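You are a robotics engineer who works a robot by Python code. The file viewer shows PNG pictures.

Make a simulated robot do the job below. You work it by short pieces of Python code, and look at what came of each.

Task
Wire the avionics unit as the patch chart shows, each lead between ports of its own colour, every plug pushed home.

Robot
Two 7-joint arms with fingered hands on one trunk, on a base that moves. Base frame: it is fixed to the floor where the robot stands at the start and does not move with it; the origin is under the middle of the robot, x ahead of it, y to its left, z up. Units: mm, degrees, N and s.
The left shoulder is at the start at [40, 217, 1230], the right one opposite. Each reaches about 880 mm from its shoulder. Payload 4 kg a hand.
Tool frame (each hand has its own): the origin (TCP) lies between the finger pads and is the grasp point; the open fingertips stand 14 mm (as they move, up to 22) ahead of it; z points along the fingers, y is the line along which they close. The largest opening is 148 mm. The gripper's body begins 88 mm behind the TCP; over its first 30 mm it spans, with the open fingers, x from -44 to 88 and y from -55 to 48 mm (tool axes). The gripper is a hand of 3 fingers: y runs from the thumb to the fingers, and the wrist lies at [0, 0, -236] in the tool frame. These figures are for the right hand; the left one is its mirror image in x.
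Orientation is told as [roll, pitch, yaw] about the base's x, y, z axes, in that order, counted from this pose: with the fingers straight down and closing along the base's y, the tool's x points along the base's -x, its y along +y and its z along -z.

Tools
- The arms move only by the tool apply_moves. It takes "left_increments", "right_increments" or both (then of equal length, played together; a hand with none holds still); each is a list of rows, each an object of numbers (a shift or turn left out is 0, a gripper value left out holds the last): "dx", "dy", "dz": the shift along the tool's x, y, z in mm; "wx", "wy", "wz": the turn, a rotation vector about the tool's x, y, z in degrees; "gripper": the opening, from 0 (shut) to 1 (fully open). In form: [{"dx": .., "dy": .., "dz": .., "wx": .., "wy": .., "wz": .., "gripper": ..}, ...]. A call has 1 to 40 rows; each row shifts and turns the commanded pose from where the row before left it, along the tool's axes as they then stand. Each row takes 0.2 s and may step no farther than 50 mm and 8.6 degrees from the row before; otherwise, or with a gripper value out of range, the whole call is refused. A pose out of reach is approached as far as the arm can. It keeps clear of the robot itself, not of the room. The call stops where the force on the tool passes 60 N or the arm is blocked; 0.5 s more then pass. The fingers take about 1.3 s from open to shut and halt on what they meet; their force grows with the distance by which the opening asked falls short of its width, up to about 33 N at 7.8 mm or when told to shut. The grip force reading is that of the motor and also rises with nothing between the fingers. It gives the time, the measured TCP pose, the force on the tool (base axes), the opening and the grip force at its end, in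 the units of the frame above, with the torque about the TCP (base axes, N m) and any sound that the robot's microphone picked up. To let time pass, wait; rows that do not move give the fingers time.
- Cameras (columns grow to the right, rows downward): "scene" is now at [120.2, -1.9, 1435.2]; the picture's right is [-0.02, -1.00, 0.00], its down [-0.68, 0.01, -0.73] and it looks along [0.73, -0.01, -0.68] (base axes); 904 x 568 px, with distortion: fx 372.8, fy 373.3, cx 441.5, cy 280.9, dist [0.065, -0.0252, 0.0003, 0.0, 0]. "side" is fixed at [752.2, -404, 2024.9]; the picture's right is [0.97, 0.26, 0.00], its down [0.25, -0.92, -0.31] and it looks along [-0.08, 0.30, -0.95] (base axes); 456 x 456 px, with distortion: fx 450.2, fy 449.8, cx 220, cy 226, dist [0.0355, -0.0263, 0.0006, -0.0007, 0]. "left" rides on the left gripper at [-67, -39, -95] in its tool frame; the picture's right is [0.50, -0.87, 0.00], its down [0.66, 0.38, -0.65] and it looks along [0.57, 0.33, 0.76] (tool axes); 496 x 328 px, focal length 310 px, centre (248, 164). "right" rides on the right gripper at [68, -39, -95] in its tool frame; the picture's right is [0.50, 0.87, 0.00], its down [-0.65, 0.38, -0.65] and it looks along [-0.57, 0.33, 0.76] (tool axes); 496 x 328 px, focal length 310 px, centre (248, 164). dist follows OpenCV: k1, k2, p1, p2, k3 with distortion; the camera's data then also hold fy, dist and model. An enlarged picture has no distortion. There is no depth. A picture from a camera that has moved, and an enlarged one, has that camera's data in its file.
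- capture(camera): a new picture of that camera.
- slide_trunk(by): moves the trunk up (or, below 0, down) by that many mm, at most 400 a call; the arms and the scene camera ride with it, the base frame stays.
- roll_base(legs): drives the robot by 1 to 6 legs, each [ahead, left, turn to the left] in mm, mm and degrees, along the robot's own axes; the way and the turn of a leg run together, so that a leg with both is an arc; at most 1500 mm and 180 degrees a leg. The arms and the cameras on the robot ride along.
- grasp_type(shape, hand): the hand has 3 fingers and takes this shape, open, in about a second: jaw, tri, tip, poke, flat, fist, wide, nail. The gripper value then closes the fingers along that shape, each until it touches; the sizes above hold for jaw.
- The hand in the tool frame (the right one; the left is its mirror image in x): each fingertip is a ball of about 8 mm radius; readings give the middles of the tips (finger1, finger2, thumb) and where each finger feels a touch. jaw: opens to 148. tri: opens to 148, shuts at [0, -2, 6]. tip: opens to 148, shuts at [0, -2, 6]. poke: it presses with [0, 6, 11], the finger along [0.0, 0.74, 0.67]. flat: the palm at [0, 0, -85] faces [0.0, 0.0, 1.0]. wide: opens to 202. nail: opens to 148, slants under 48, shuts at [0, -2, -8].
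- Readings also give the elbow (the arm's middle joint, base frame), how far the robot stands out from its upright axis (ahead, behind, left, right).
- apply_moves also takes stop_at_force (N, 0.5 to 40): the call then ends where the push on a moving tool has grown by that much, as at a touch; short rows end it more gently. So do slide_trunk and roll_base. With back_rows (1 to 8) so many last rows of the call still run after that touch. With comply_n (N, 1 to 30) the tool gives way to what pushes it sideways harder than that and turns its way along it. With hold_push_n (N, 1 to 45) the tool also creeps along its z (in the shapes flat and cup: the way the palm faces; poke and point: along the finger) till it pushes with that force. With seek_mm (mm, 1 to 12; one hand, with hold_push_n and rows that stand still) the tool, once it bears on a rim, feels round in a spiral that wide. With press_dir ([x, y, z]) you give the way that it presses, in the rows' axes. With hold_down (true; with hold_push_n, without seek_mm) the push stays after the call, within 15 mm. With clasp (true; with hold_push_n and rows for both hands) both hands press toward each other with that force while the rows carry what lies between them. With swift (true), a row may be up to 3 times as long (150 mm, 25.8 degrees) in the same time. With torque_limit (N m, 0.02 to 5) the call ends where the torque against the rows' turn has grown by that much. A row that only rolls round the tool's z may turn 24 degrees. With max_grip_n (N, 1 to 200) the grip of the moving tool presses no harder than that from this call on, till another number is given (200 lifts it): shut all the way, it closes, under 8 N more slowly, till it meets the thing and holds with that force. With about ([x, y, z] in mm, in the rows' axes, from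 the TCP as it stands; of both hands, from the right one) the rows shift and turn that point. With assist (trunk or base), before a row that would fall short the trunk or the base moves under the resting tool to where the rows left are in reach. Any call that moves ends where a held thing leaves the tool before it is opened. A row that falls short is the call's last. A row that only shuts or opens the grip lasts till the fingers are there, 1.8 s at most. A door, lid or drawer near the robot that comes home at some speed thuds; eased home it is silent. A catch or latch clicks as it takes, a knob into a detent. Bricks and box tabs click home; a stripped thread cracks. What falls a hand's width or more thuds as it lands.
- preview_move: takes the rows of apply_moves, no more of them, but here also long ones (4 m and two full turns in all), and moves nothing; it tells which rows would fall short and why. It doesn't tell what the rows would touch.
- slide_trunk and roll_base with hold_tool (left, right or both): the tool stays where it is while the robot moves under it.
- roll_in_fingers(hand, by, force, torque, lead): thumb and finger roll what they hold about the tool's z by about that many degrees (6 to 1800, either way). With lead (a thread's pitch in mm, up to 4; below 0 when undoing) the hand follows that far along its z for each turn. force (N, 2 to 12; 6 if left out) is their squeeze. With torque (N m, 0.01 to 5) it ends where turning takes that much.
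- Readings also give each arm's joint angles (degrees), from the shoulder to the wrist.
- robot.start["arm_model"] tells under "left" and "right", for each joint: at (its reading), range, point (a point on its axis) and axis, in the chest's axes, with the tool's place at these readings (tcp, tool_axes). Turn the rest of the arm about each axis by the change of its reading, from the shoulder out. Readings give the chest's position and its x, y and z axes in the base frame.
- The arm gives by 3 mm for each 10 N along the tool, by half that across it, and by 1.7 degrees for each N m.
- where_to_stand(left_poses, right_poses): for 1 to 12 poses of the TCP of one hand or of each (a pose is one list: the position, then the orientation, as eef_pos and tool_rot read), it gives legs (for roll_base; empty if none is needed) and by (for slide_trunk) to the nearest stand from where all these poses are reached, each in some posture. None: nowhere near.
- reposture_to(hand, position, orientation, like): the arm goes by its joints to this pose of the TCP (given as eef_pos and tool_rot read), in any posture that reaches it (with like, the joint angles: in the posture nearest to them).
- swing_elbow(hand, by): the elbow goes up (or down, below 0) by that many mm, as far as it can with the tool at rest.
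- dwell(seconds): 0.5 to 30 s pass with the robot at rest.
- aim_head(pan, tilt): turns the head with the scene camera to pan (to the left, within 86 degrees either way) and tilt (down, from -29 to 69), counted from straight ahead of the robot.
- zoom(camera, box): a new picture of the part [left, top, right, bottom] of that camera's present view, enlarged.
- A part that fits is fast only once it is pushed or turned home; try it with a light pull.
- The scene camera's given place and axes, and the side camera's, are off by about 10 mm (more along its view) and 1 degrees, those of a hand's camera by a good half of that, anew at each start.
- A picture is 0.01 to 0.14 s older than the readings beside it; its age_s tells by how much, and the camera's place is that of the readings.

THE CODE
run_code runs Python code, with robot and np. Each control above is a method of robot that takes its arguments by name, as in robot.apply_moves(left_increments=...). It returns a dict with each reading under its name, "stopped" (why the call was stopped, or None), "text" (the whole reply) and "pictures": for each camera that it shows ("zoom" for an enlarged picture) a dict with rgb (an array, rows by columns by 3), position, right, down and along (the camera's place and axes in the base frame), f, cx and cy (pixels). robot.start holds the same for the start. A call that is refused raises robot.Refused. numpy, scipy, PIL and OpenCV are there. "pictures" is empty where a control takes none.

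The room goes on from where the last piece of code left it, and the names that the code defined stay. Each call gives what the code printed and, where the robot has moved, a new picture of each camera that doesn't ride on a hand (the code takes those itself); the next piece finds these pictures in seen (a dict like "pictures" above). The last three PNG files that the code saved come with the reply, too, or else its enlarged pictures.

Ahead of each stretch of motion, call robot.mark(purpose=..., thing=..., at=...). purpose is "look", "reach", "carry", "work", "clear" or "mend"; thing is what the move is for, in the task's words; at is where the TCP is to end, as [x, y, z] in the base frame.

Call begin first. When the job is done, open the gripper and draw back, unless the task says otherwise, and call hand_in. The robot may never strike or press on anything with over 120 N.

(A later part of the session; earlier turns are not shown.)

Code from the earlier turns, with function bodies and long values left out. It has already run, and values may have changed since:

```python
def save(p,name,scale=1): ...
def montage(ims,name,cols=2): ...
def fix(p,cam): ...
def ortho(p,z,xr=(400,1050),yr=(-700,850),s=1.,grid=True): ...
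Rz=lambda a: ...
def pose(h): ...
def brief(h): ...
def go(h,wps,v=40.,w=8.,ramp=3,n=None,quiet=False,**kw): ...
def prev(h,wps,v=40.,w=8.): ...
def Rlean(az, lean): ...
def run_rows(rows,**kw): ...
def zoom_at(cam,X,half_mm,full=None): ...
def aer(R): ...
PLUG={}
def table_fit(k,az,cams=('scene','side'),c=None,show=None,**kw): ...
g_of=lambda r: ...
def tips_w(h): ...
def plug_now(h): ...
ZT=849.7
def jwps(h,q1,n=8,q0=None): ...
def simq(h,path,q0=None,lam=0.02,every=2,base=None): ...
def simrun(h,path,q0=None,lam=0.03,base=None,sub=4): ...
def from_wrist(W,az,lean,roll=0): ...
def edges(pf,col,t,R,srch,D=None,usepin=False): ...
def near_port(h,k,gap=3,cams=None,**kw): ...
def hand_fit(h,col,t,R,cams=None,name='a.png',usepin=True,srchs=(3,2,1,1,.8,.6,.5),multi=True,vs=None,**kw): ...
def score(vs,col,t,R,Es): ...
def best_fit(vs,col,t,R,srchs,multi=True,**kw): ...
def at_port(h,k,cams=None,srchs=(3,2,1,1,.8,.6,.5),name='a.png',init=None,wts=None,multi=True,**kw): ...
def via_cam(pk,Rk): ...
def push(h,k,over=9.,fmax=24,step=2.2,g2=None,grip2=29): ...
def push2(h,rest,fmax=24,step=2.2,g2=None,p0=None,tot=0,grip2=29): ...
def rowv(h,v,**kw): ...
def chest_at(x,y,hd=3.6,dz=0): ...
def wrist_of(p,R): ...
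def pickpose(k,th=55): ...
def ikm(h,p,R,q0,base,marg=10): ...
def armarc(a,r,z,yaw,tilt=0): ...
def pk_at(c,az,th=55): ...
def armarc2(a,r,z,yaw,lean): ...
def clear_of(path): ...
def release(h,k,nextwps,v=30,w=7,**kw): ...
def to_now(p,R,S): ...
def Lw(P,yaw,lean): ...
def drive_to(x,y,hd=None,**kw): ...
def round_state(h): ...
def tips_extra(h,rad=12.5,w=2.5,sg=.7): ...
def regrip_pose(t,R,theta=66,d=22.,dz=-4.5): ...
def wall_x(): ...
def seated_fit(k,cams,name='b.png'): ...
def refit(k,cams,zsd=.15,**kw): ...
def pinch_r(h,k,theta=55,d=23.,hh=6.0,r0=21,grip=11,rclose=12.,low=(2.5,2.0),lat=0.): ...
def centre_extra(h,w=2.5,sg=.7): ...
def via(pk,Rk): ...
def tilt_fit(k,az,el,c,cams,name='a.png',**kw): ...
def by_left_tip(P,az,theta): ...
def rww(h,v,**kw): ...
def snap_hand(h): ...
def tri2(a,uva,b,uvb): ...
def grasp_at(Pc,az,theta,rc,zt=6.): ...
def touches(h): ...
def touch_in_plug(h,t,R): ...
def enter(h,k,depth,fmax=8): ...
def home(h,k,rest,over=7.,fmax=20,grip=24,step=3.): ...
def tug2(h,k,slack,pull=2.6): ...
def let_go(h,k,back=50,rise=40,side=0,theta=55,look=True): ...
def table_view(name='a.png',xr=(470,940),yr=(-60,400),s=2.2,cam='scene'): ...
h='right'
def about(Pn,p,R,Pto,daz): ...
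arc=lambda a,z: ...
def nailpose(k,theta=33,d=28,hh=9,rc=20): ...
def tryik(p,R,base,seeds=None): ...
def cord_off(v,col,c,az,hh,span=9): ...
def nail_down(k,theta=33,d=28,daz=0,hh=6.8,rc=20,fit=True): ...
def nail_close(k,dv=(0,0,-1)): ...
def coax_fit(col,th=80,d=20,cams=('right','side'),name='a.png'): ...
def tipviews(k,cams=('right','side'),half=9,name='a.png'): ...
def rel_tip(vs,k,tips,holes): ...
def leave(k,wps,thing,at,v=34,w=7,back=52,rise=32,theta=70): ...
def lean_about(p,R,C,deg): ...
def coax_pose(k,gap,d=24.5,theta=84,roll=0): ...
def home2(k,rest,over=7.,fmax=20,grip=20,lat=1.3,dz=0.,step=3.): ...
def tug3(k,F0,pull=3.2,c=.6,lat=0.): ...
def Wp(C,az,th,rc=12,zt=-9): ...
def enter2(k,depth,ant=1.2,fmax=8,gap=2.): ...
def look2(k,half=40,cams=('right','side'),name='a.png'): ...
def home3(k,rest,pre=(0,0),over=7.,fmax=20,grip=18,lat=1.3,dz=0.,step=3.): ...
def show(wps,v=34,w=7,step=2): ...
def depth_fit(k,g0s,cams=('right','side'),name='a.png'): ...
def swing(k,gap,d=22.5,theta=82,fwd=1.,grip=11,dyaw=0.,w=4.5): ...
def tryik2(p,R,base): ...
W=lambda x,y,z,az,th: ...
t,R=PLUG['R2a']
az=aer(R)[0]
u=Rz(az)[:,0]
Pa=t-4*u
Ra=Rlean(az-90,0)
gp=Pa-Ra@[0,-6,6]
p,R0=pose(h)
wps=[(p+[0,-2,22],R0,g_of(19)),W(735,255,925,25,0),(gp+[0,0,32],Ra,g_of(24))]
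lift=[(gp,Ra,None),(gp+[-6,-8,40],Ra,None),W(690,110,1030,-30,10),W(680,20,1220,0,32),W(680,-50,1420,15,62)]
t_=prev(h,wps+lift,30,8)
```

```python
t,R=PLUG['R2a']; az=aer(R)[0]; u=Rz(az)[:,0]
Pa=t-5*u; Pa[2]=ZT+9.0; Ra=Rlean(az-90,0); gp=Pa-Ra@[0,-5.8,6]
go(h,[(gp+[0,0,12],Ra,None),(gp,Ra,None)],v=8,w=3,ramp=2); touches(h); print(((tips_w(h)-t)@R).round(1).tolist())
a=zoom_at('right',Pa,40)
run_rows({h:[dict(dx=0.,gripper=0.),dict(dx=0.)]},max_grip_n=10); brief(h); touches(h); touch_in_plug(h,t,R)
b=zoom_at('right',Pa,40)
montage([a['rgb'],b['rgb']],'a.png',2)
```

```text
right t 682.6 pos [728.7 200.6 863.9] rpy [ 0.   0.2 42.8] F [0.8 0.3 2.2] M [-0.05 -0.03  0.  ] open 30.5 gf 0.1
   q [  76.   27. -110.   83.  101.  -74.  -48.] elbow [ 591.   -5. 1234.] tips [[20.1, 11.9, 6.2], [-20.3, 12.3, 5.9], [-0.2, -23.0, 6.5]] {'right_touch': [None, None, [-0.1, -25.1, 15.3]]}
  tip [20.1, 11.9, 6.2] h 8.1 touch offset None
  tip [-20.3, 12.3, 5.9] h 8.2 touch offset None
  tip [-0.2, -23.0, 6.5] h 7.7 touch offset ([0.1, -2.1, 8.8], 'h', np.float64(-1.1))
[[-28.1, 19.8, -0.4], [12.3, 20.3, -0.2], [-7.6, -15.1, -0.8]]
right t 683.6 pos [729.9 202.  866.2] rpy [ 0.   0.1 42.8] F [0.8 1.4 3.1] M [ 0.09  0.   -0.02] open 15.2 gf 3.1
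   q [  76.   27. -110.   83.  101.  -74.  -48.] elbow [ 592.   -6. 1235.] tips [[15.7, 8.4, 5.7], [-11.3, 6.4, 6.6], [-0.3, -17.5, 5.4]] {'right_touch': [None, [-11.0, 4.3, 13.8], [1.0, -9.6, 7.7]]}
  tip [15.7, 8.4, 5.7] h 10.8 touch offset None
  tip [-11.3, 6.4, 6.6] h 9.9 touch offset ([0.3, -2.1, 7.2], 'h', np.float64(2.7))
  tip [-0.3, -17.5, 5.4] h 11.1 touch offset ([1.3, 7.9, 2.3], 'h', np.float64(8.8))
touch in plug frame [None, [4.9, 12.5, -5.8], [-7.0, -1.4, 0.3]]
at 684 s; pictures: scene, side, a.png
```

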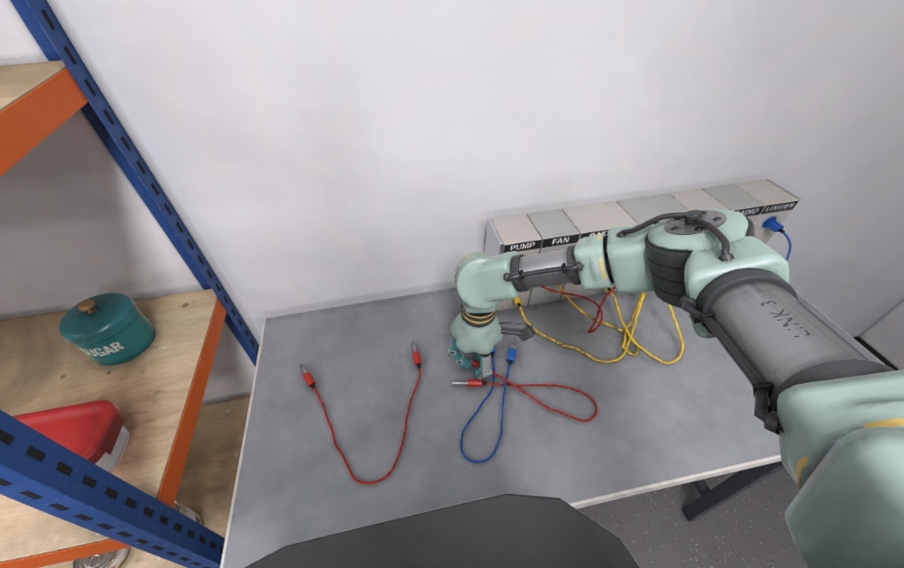

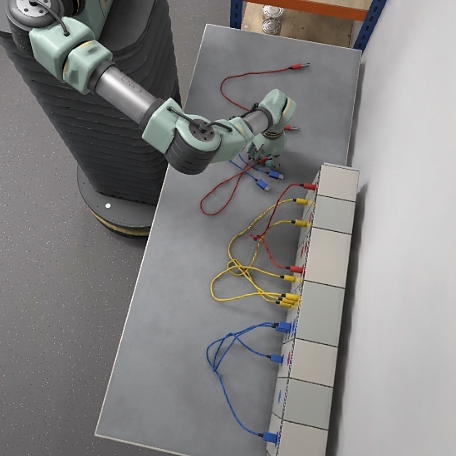

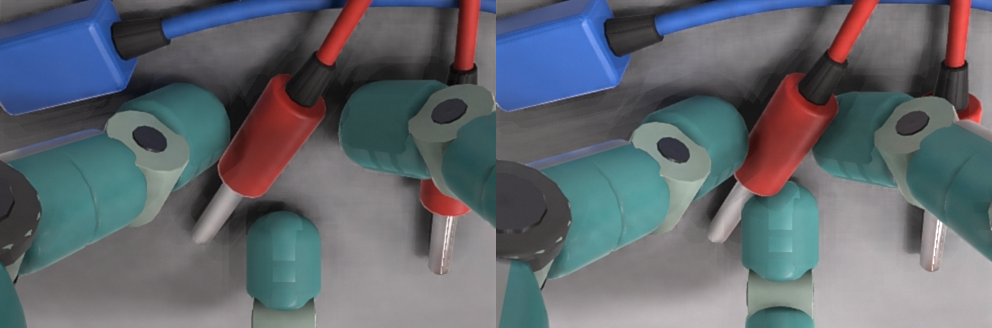

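```python
run_rows({h:[dict(dx=0.),dict(dx=0.)]}); brief(h); touches(h); touch_in_plug(h,t,R)
a=zoom_at('right',Pa,40); montage([a['rgb']],'a.png',1)
```

```text
right t 684.5 pos [729.5 200.6 865.2] rpy [ 0.   0.2 42.8] F [-0.6  0.1  1.7] M [ 0.   -0.01 -0.01] open 13.6 gf 10.7
   q [  76.   27. -110.   83.  101.  -74.  -48.] elbow [ 591.   -8. 1232.] tips [[7.7, 6.7, 4.0], [-6.3, 6.6, 4.0], [-1.0, -15.9, 5.3]] {'right_touch': [[7.0, 2.2, 5.1], [-4.9, 1.7, 5.9], [1.7, -10.6, 6.5]]}
  tip [7.7, 6.7, 4.0] h 11.5 touch offset ([-0.7, -4.5, 1.1], 'h', np.float64(10.4))
  tip [-6.3, 6.6, 4.0] h 11.5 touch offset ([1.4, -4.9, 1.9], 'h', np.float64(9.6))
  tip [-1.0, -15.9, 5.3] h 10.2 touch offset ([2.7, 5.3, 1.2], 'h', np.float64(9.0))
touch in plug frame [[-14.3, 9.6, 2.0], [-2.4, 9.1, 1.1], [-9.0, -3.2, 0.6]]
at 685 s; pictures: scene, side, a.png
```

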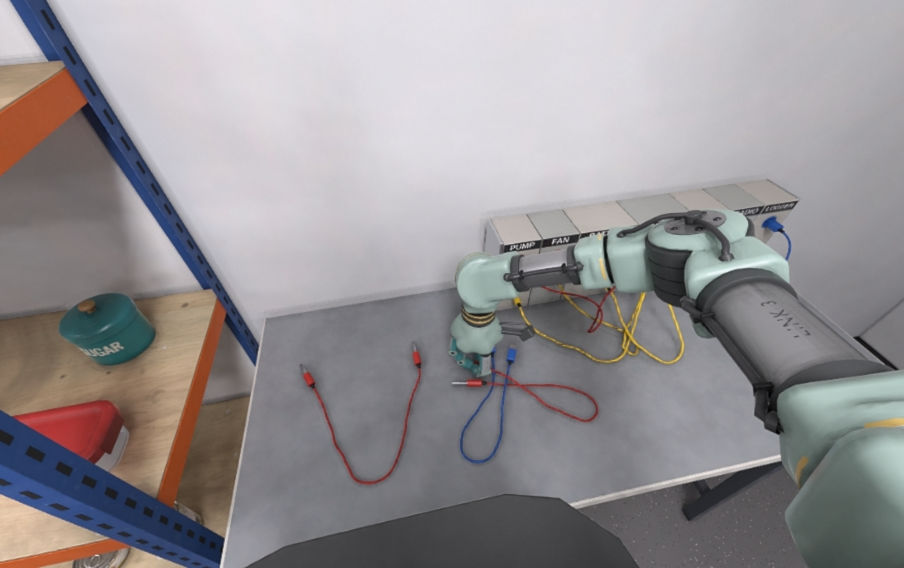

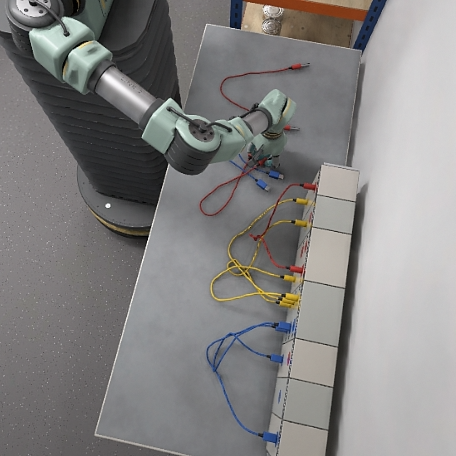

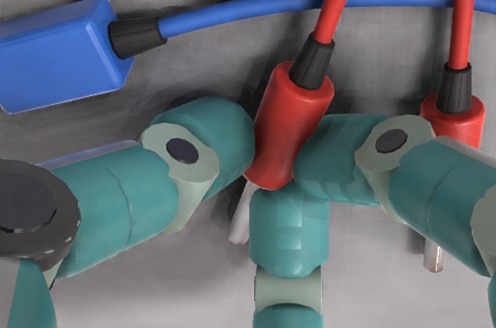

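```python
robot.mark(purpose='carry',thing='other red lead, drawn out of the blue lead and laid on the clear near side',at=[600,0,868])
p,R0=pose(h)
wps=[(p+[-4,-5,35],R0,None),W(690,115,1030,-30,14),W(680,20,1220,0,36)]
nxt=[W(680,-50,1420,15,62)]
t_=prev(h,wps+nxt,24,6)
if 'every row is in reach' in t_:
    go(h,wps,v=22,w=6,ramp=4); touches(h)
    A=zoom_at('side',[660,100,900],150); B=zoom_at('scene',[660,100,900],100)
    save(A,'a.png',2); save(B,'b.png',1); save(zoom_at('right',pose(h)[0],45),'c.png',1)
```

```text
29 rows: every row is in reach
right fingertips at the last pose, as now bent (base frame): [[680.0, -59.0, 1410.0], [676.0, -44.0, 1411.0], [690.0, -48.0, 1429.0]]
STOP: stopped in row 20 (right hand): the held thing left the tool; the commanded pose is now the measured one ['heard: thud', 'stopped in row 20 (right hand): the held thing left the tool; the commanded pose is now the measured one']
right t 688.8 pos [ 678.9   49.2 1155.2] rpy [-28.3  -0.4  78.8] F [-0.4  0.3 -0.9] M [-0.01  0.04  0.01] open 1.4 gf 0.0
   q [ 112.   62. -109.  135.   99.  -97.  -62.] elbow [ 460. -187. 1390.] tips [[8.6, 4.8, 6.2], [-5.9, 4.7, 6.7], [-0.4, -8.7, 5.8]] {}
at 689 s; pictures: scene, side, a.png, b.png, c.png
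```

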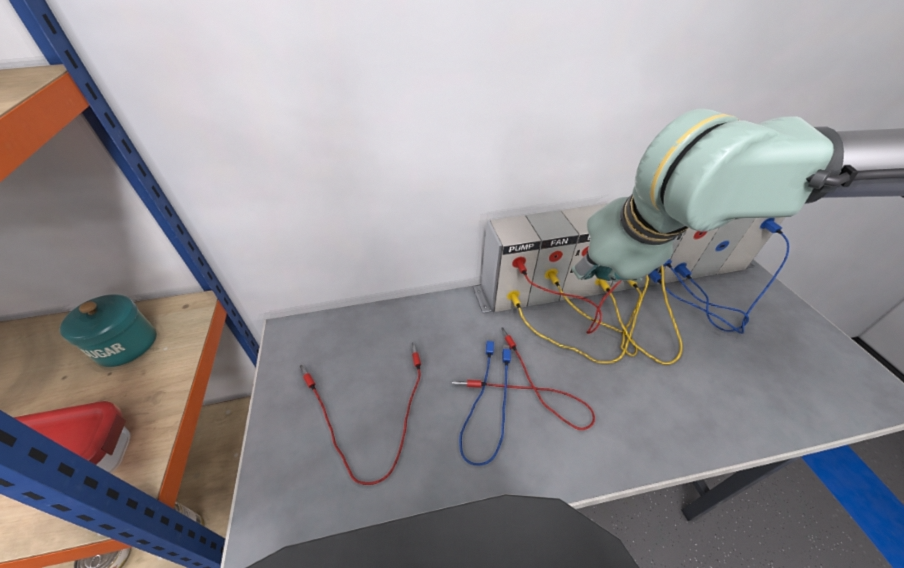

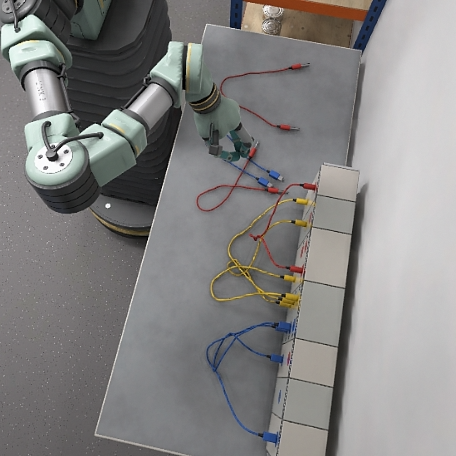

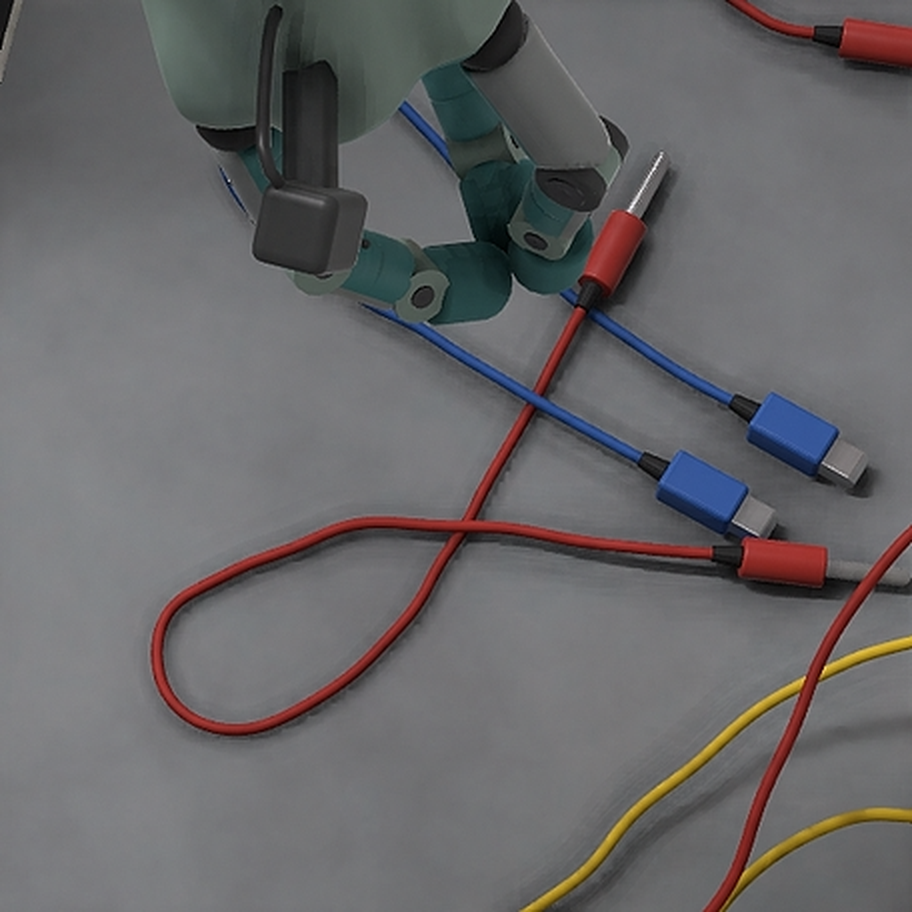

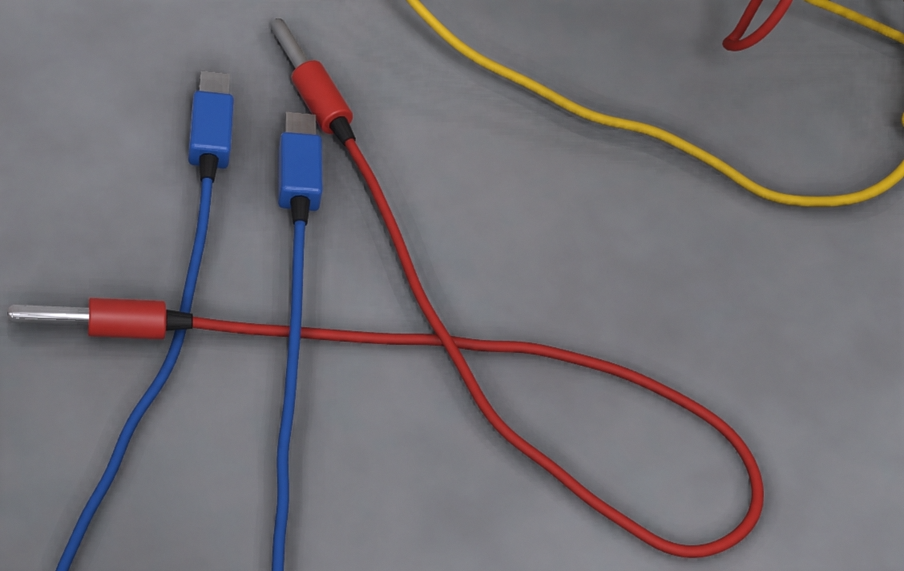

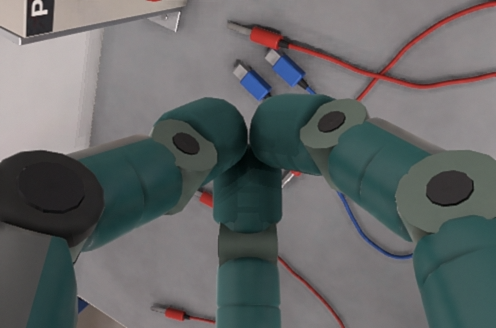

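```python
sc=fix(zoom_at('scene',[720,100,855],45),'scene'); sd=fix(zoom_at('side',[720,100,855],70),'side')
montage([ortho(v,ZT+6,(650,830),(30,200),s=3.5) for v in (sc,sd)],'a.png',2)
for c in ([690,87],[705,92],[720,96],[735,100],[748,104]):
    print(c,[(hh,cord_off(sc,'r',c,15,hh,span=12)[0],cord_off(sd,'r',c,15,hh,span=12)[0]) for hh in (2,5,8,11)])
print('ref flat',[(hh,cord_off(sc,'b',[640,150],-10,hh,span=14)[0],cord_off(sd,'b',[640,150],-10,hh,span=14)[0]) for hh in (2,5)])
```

```text
[690, 87] [(2, 10.4, 11.9), (5, 10.9, 11.4), (8, 11.5, 10.8), (11, 11.8, 10.1)]
[705, 92] [(2, 6.5, 10.1), (5, 7.6, 9.1), (8, 8.6, 7.8), (11, 9.6, 6.5)]
[720, 96] [(2, 3.3, 8.6), (5, 4.4, 7.3), (8, 5.6, 6.0), (11, 6.7, 4.7)]
[735, 100] [(2, 0.6, 7.1), (5, 1.8, 5.8), (8, 3.1, 4.5), (11, 4.3, 3.2)]
[748, 104] [(2, -1.1, 5.7), (5, 0.2, 4.5), (8, 1.5, 3.2), (11, 2.8, 2.1)]
ref flat [(2, 10.3, 11.1), (5, 10.3, 9.8)]
at 689 s; pictures: a.png
```

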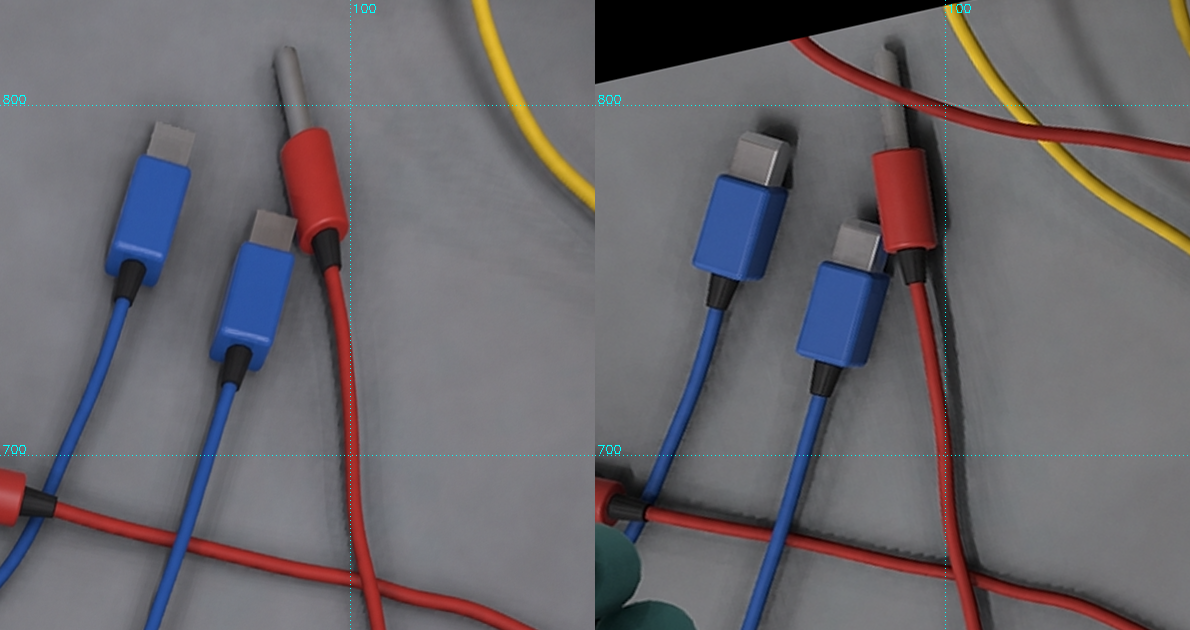

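```python
Pa=np.array([699,99.3,ZT+8.5]); Ra=Rlean(-86,0); gp=Pa-Ra@[0,-4,6]
wps=[W(690,85,1000,-55,8)[:2]+(g_of(19),),(gp+[0,0,30],Ra,g_of(18))]
lift=[(gp,Ra,None),(gp+[-4,-3,40],Ra,None),W(675,60,1030,-60,4),W(670,0,1220,-15,28),W(670,-50,1400,12,60)]
t_=prev(h,wps+lift,30,8)
if 'every row is in reach' in t_:
    robot.mark(purpose='mend',thing='cord of the fallen red lead',at=gp.round().tolist())
    go(h,wps,v=26,w=8,ramp=3)
    hc=fix(robot.capture(camera='right')['pictures']['right'],'right'); sd=fix(zoom_at('side',[700,100,855],70),'side')
    montage([ortho(v,ZT+6,(640,780),(30,170),s=4) for v in (hc,sd)],'a.png',2)
    for c in ([685,98],[699,99],[712,101]): print(c,[(hh,cord_off(hc,'r',c,4,hh)[0],cord_off(sd,'r',c,4,hh)[0]) for hh in (3,6,9)])
```

```text
33 rows: every row is in reach
right fingertips at the last pose, as now bent (base frame): [[674.0, -59.0, 1392.0], [672.0, -44.0, 1393.0], [679.0, -49.0, 1405.0]]
right t 691.9 pos [700.1 104.4 894.9] rpy [0.1 0.  4. ] F [0.  0.3 1. ] M [-0.05 -0.03 -0.01] open 19.0 gf 0.1
   q [  81.   42. -113.   95.   99.  -72.  -13.] elbow [ 556.  -96. 1268.] tips [[14.9, 7.9, 5.5], [-14.2, 7.5, 6.4], [-0.1, -17.6, 5.1]] {}
[685, 98] [(3, 1.1, 2.4), (6, 0.3, 1.1), (9, -0.6, -0.3)]
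[699, 99] [(3, 1.1, nan), (6, 0.2, nan), (9, -0.7, nan)]
[712, 101] [(3, 0.7, 1.9), (6, 0.0, 0.6), (9, -0.5, -0.7)]
at 692 s; pictures: scene, side, a.png
```

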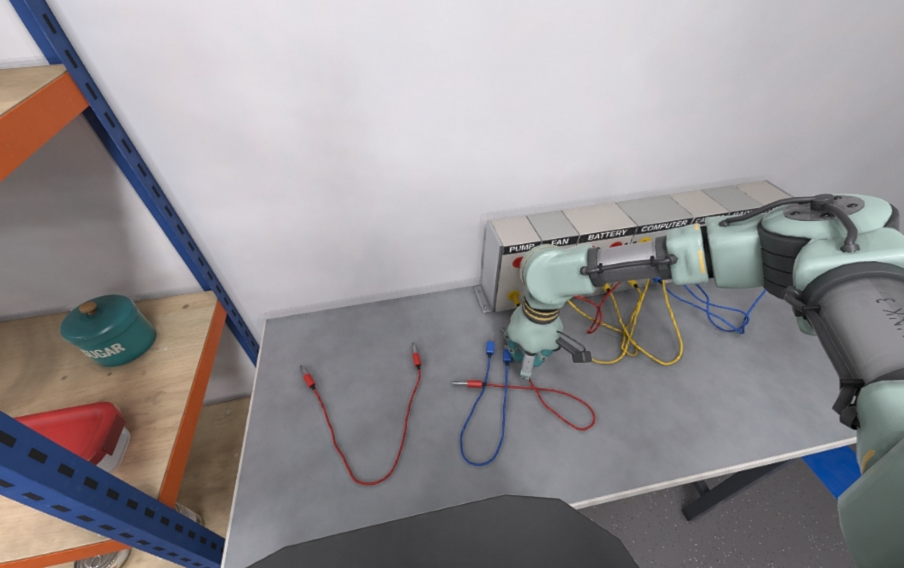

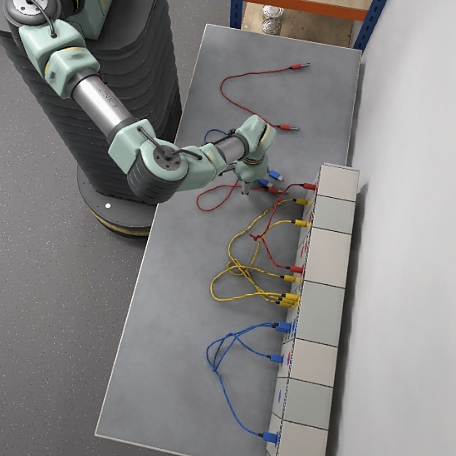

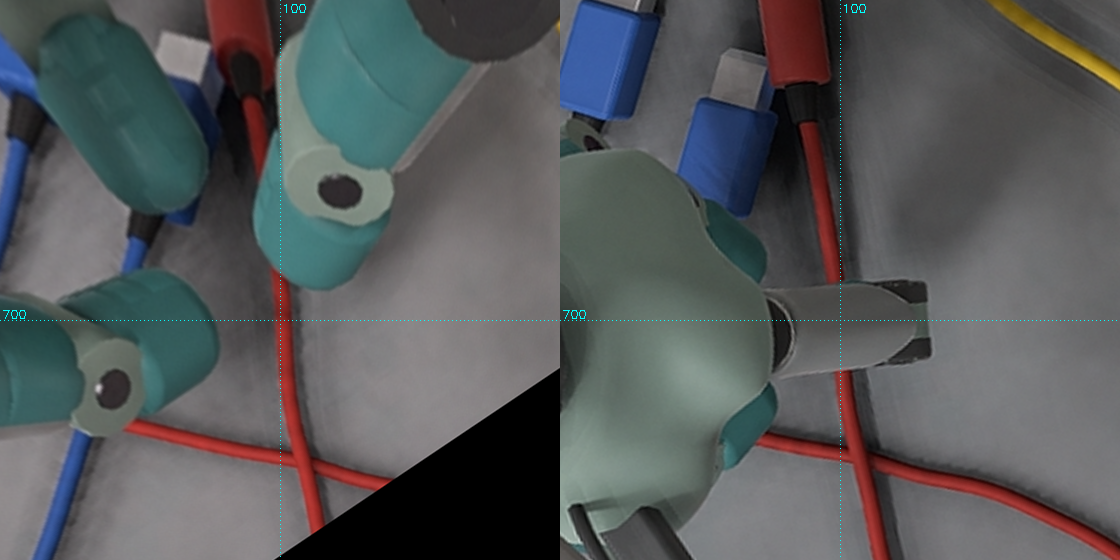

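```python
Pa=np.array([699,99.0,ZT+8.4]); gp=Pa-Ra@[0,-4.5,6]
go(h,[(gp+[0,0,10],Ra,None),(gp,Ra,None)],v=8,w=3,ramp=2); touches(h)
a=zoom_at('right',Pa,35)
run_rows({h:[dict(gripper=0.),dict(dx=0.)]},max_grip_n=10); brief(h); touches(h)
b=zoom_at('right',Pa,35)
p,R=pose(h); go(h,[(p+[-3,-3,32],R,None)],v=9,w=3,ramp=3)
p,R=pose(h); montage([a['rgb'],b['rgb'],zoom_at('right',p,45)['rgb'],zoom_at('side',p,90)['rgb']],'a.png',2)
```

```text
right t 693.4 pos [698.5 103.6 864.5] rpy [ 0.3 -0.2  4.1] F [-1. -1.  3.] M [-0.01  0.   -0.01] open 19.3 gf 0.1
   q [  78.   41. -114.   93.   96.  -68.  -15.] elbow [ 554.  -88. 1249.] tips [[15.6, 8.1, 5.7], [-14.2, 7.5, 6.4], [-0.1, -17.6, 5.1]] {'right_touch': [[13.6, 9.1, 15.2], None, [-0.5, -18.9, 15.7]]}
  tip [15.6, 8.1, 5.7] h 9.1 touch offset ([-2.0, 1.0, 9.5], 'h', np.float64(-0.4))
  tip [-14.2, 7.5, 6.4] h 8.5 touch offset None
  tip [-0.1, -17.6, 5.1] h 9.6 touch offset ([-0.4, -1.3, 10.6], 'h', np.float64(-1.0))
right t 694.5 pos [698.  104.  866.8] rpy [ 0.3 -0.3  4.1] F [-0.3 -1.7  7.4] M [0.02 0.08 0.02] open 0.0 gf 0.8
   q [  78.   41. -114.   92.   96.  -68.  -15.] elbow [ 555.  -88. 1255.] tips [[9.9, 4.7, 8.6], [-8.8, 4.7, 8.5], [-0.4, -9.2, 7.5]] {'right_touch': [[8.9, 4.4, 16.6], [-8.2, 3.9, 17.4], [1.3, -10.8, 17.0]]}
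  tip [9.9, 4.7, 8.6] h 8.5 touch offset ([-1.0, -0.3, 8.0], 'h', np.float64(0.5))
  tip [-8.8, 4.7, 8.5] h 8.7 touch offset ([0.6, -0.8, 8.9], 'h', np.float64(-0.2))
  tip [-0.4, -9.2, 7.5] h 9.6 touch offset ([1.7, -1.6, 9.5], 'h', np.float64(0.0))
right t 697.4 pos [694.  101.9 895.6] rpy [ 0.1 -0.2  4. ] F [0.2 0.4 0.1] M [0.01 0.02 0.  ] open 0.0 gf 10.1
   q [  82.   42. -114.   97.   99.  -72.  -13.] elbow [ 554.  -99. 1274.] tips [[5.7, 2.9, 6.5], [-3.0, 3.5, 5.6], [-0.1, -4.7, 6.3]] {}
at 697 s; pictures: scene, side, a.png
```

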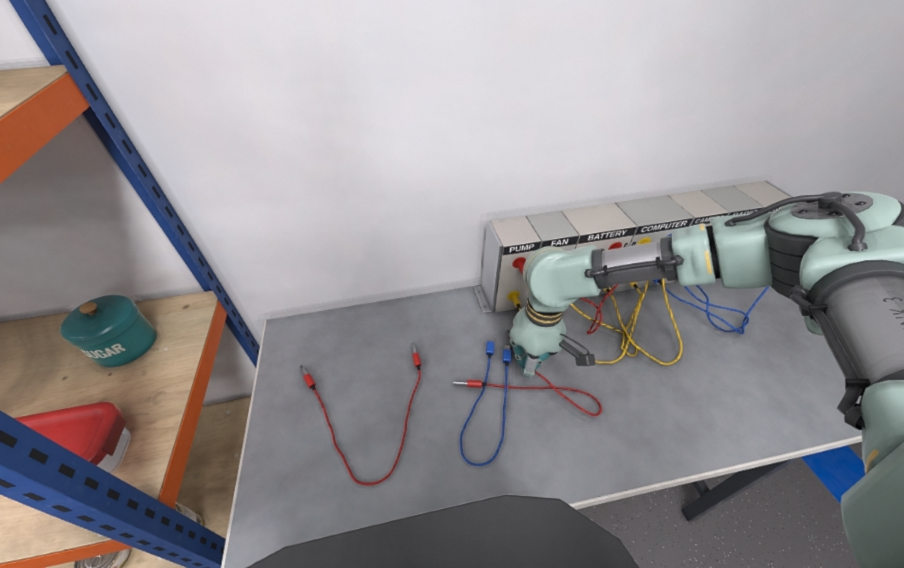

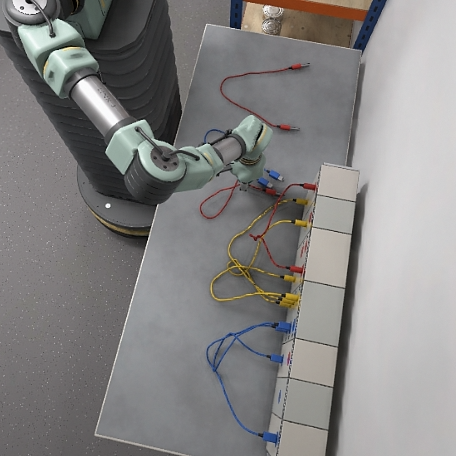

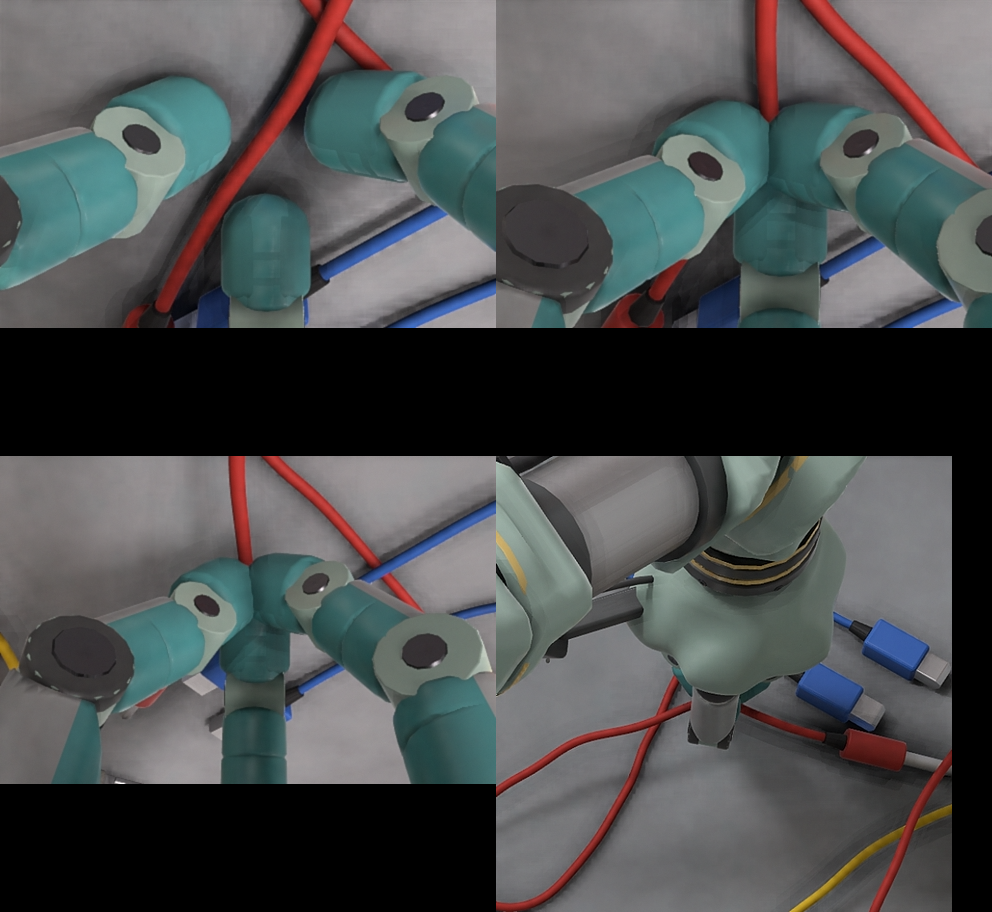

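```python
robot.mark(purpose='carry',thing='other red lead, drawn out of the blue lead and laid on the clear near side',at=[600,-40,868])
wps=[W(672,60,1030,-60,6),W(668,0,1200,-18,28),W(668,-45,1310,2,46)]
nxt=[W(668,-90,1405,12,62)]
t_=prev(h,wps+nxt,22,6)
if 'every row is in reach' in t_:
    go(h,wps,v=22,w=6,ramp=4)
    A=zoom_at('side',[670,100,900],150); B=zoom_at('scene',[670,100,900],100)
    save(A,'a.png',2); save(B,'b.png',1); save(zoom_at('right',pose(h)[0],45),'c.png',1)
```

```text
28 rows: every row is in reach
right fingertips at the last pose, as now bent (base frame): [[675.0, -96.0, 1399.0], [672.0, -88.0, 1399.0], [678.0, -90.0, 1406.0]]
right t 702.5 pos [ 668.5  -46.2 1309.7] rpy [-45.8   0.   91.7] F [ 0.8 -0.2  0.2] M [-0.01  0.03 -0.04] open 0.0 gf 10.2
   q [ 124.   85.  -91.  132.  109.  -98. -102.] elbow [ 328. -247. 1361.] tips [[5.0, 2.9, 5.5], [-3.0, 3.5, 5.6], [-0.1, -4.7, 6.3]] {}
at 706 s; pictures: scene, side, a.png, b.png, c.png
```

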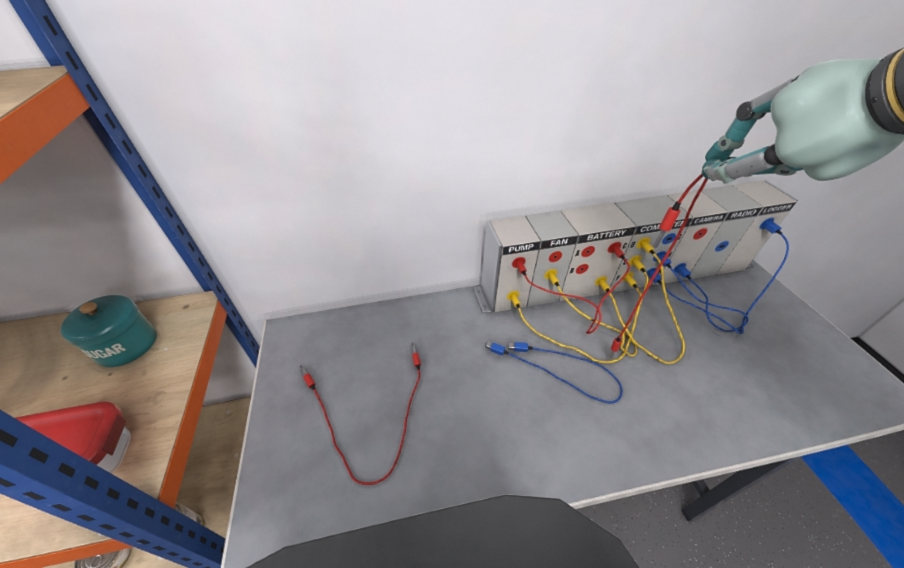

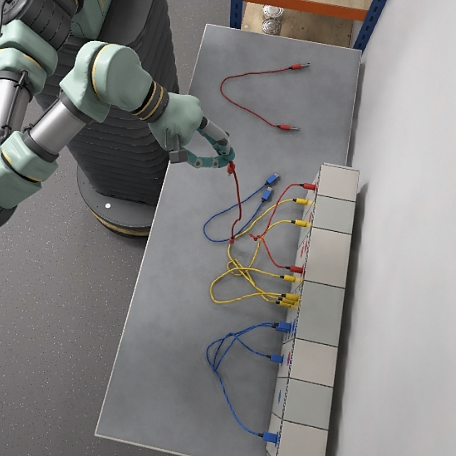

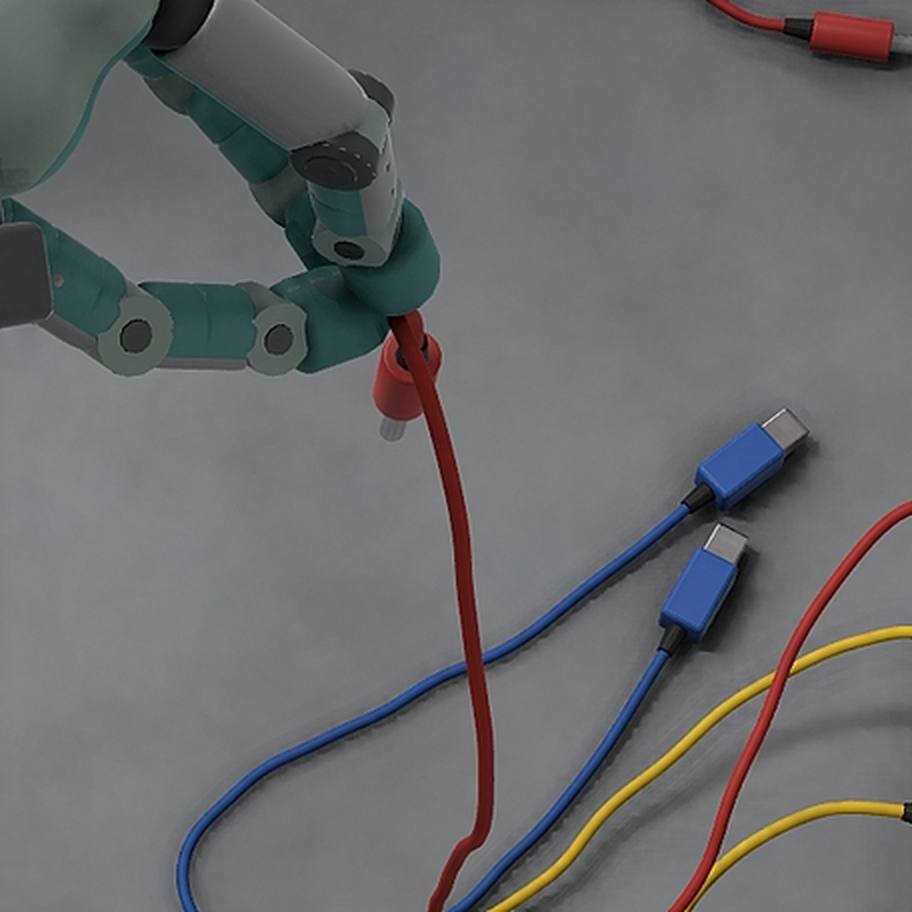

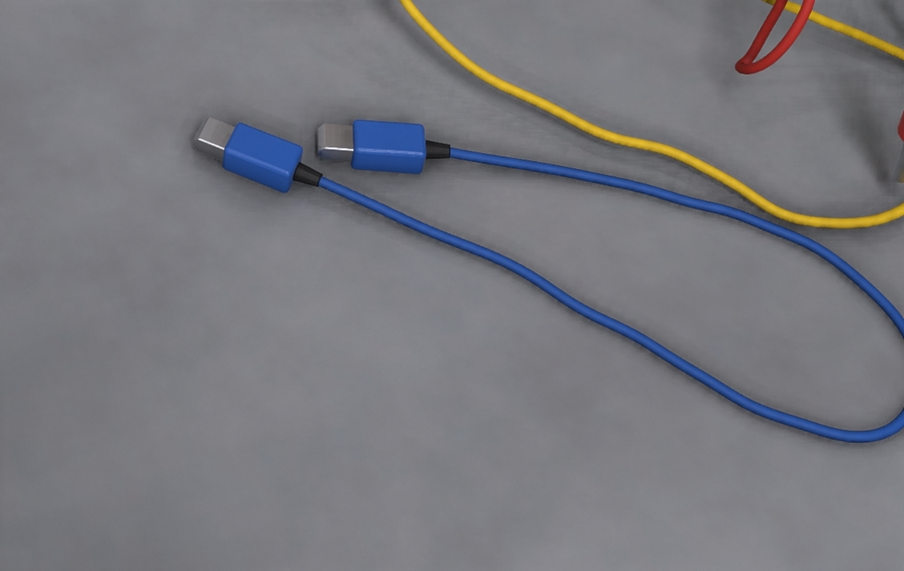

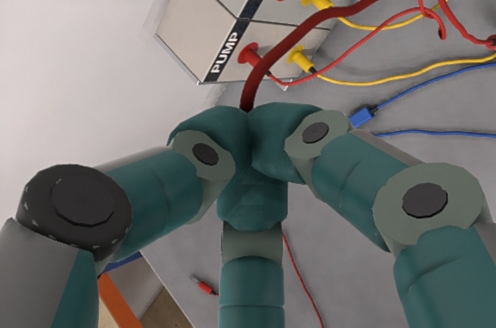

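```python
wps=[W(650,-100,1360,0,52),W(600,-340,1362,-20,56),W(582,-450,1305,-25,52),W(570,-370,1240,-20,40),W(556,-200,1110,-10,14),W(548,-20,990,0,0),W(546,82,958,0,0)]
end=[W(546,50,935,0,0),W(546,5,895,0,0),W(546,-8,870,0,0)]
t_=prev(h,wps+end,28,6)
if 'every row is in reach' in t_:
    go(h,wps,v=27,w=6,ramp=4)
    table_view('a.png',xr=(440,900),yr=(-600,220),s=1.3,cam='scene'); table_view('b.png',xr=(440,900),yr=(-600,220),s=1.3,cam='side')
```

```text
25 rows: every row is in reach
right fingertips at the last pose, as now bent (base frame): [[545.0, -14.0, 864.0], [544.0, -6.0, 864.0], [553.0, -9.0, 863.0]]
right t 716.4 pos [547.   82.2 958.1] rpy [ 0.  -0.1 90.2] F [0.1 0.2 0.9] M [ 0.    0.05 -0.01] open 0.0 gf 9.4
   q [  90.   57. -122.  134.   89.  -80.  -74.] elbow [ 493. -167. 1313.] tips [[4.4, 3.2, 6.3], [-3.0, 3.5, 5.6], [0.3, -3.6, 6.1]] {}
at 716 s; pictures: scene, side, a.png, b.png
```

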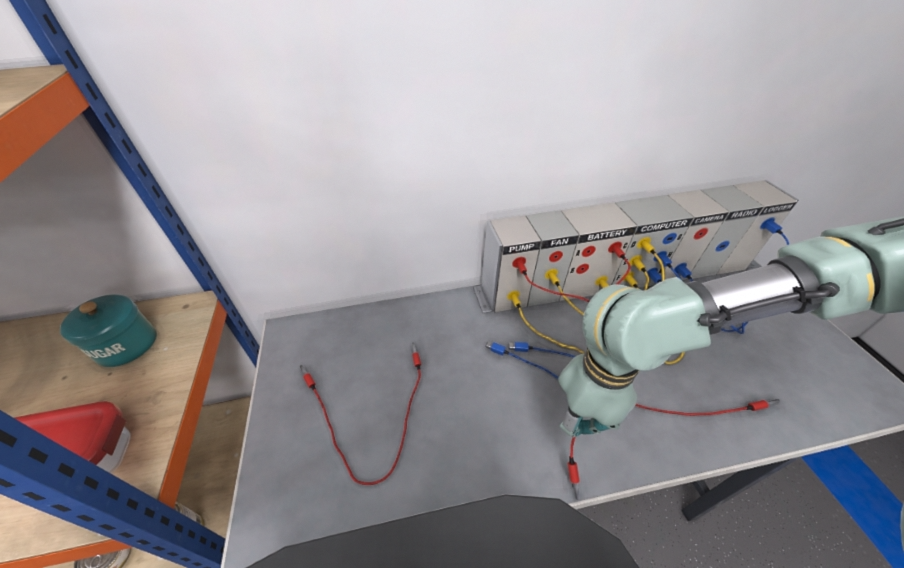

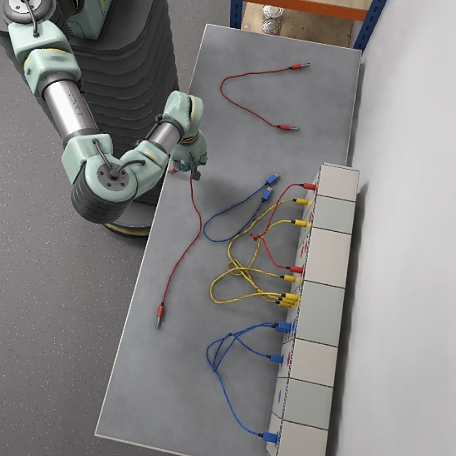

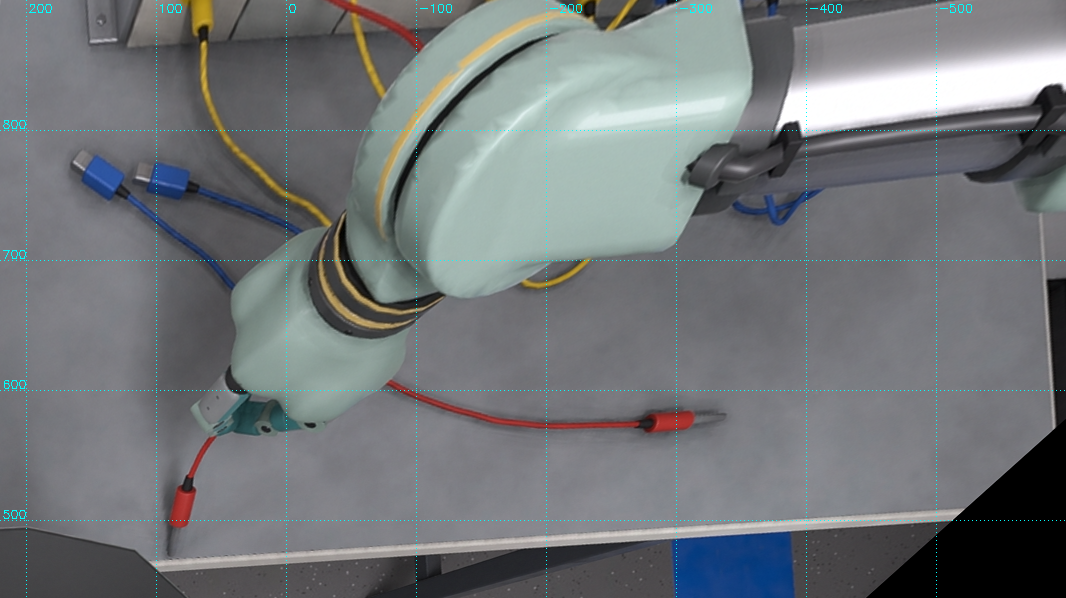

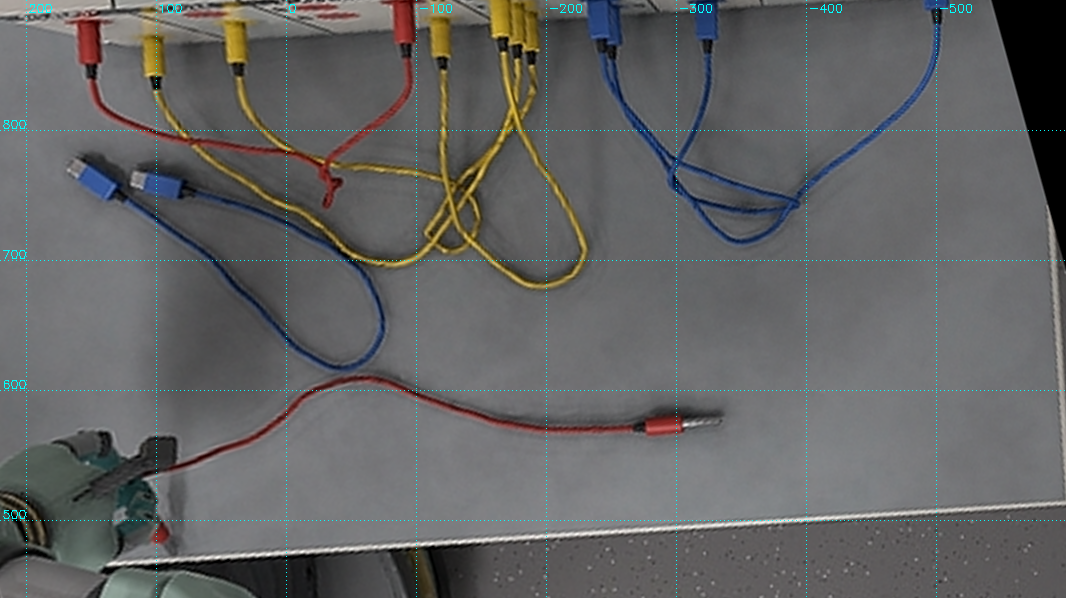

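```python
A=zoom_at('side',[510,90,900],90); B=zoom_at('scene',[510,90,900],60); C=robot.capture(camera='right')['pictures']['right']
save(A,'a.png',1); save(B,'b.png',1); save(C,'c.png',2)
```

```text
at 716 s; pictures: a.png, b.png, c.png
```

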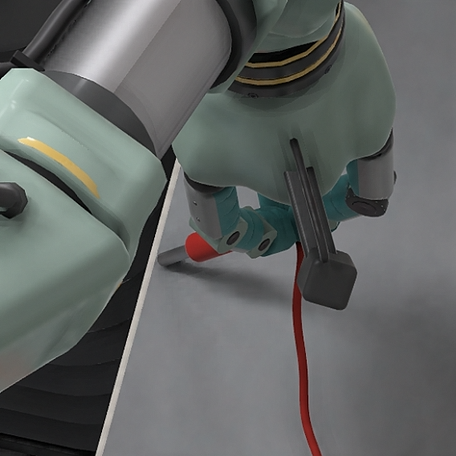

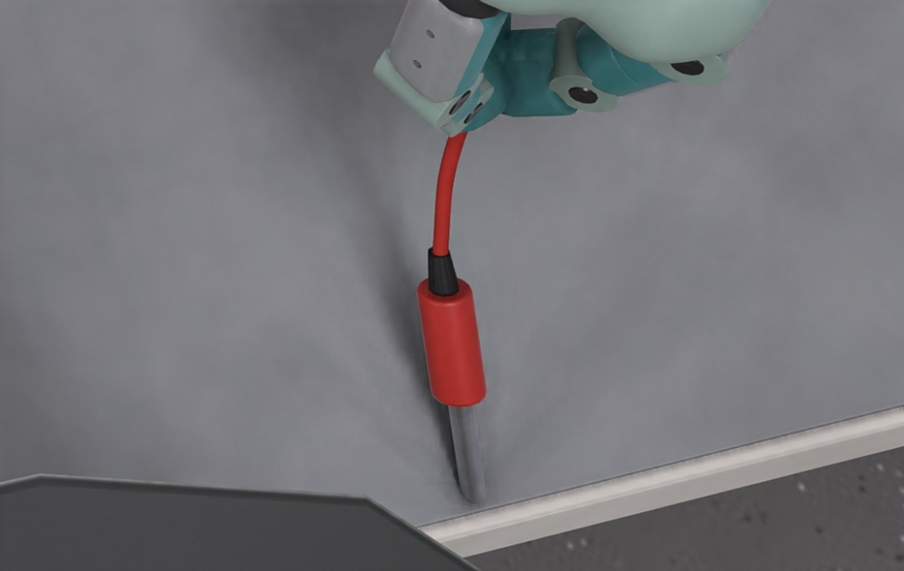

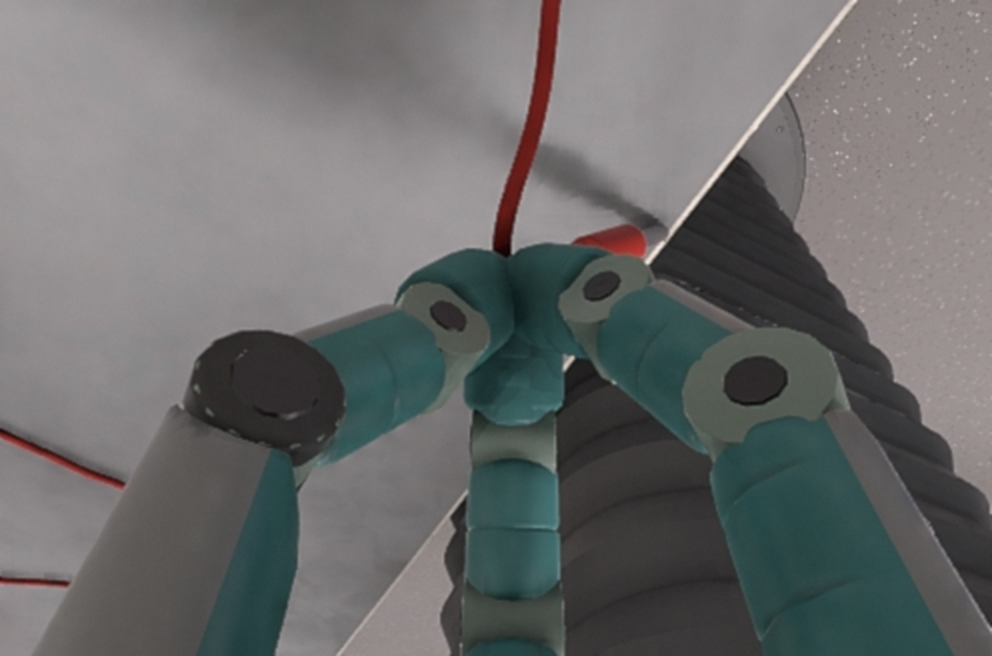

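```python
wps=[W(578,112,925,-8,0),W(602,142,888,-15,0),W(608,150,868,-18,0)]
t_=prev(h,wps,14,5)
if 'every row is in reach' in t_:
    go(h,wps,v=14,w=5,ramp=3)
    table_view('a.png',xr=(440,900),yr=(-400,420),s=1.3,cam='scene'); table_view('b.png',xr=(440,900),yr=(-400,420),s=1.3,cam='side')
```

```text
12 rows: every row is in reach
right fingertips at the last pose, as now bent (base frame): [[604.0, 145.0, 861.0], [605.0, 153.0, 862.0], [612.0, 148.0, 862.0]]
right t 719.2 pos [608.3 148.3 868.5] rpy [-0.3  0.  71.9] F [-0.6 -0.1  2.2] M [0.01 0.   0.01] open 0.0 gf 9.6
   q [  78.   40. -118.  113.   84.  -72.  -57.] elbow [ 554.  -86. 1249.] tips [[4.4, 3.2, 6.3], [-3.3, 3.7, 4.8], [-0.2, -5.5, 7.3]] {}
at 719 s; pictures: scene, side, a.png, b.png
```

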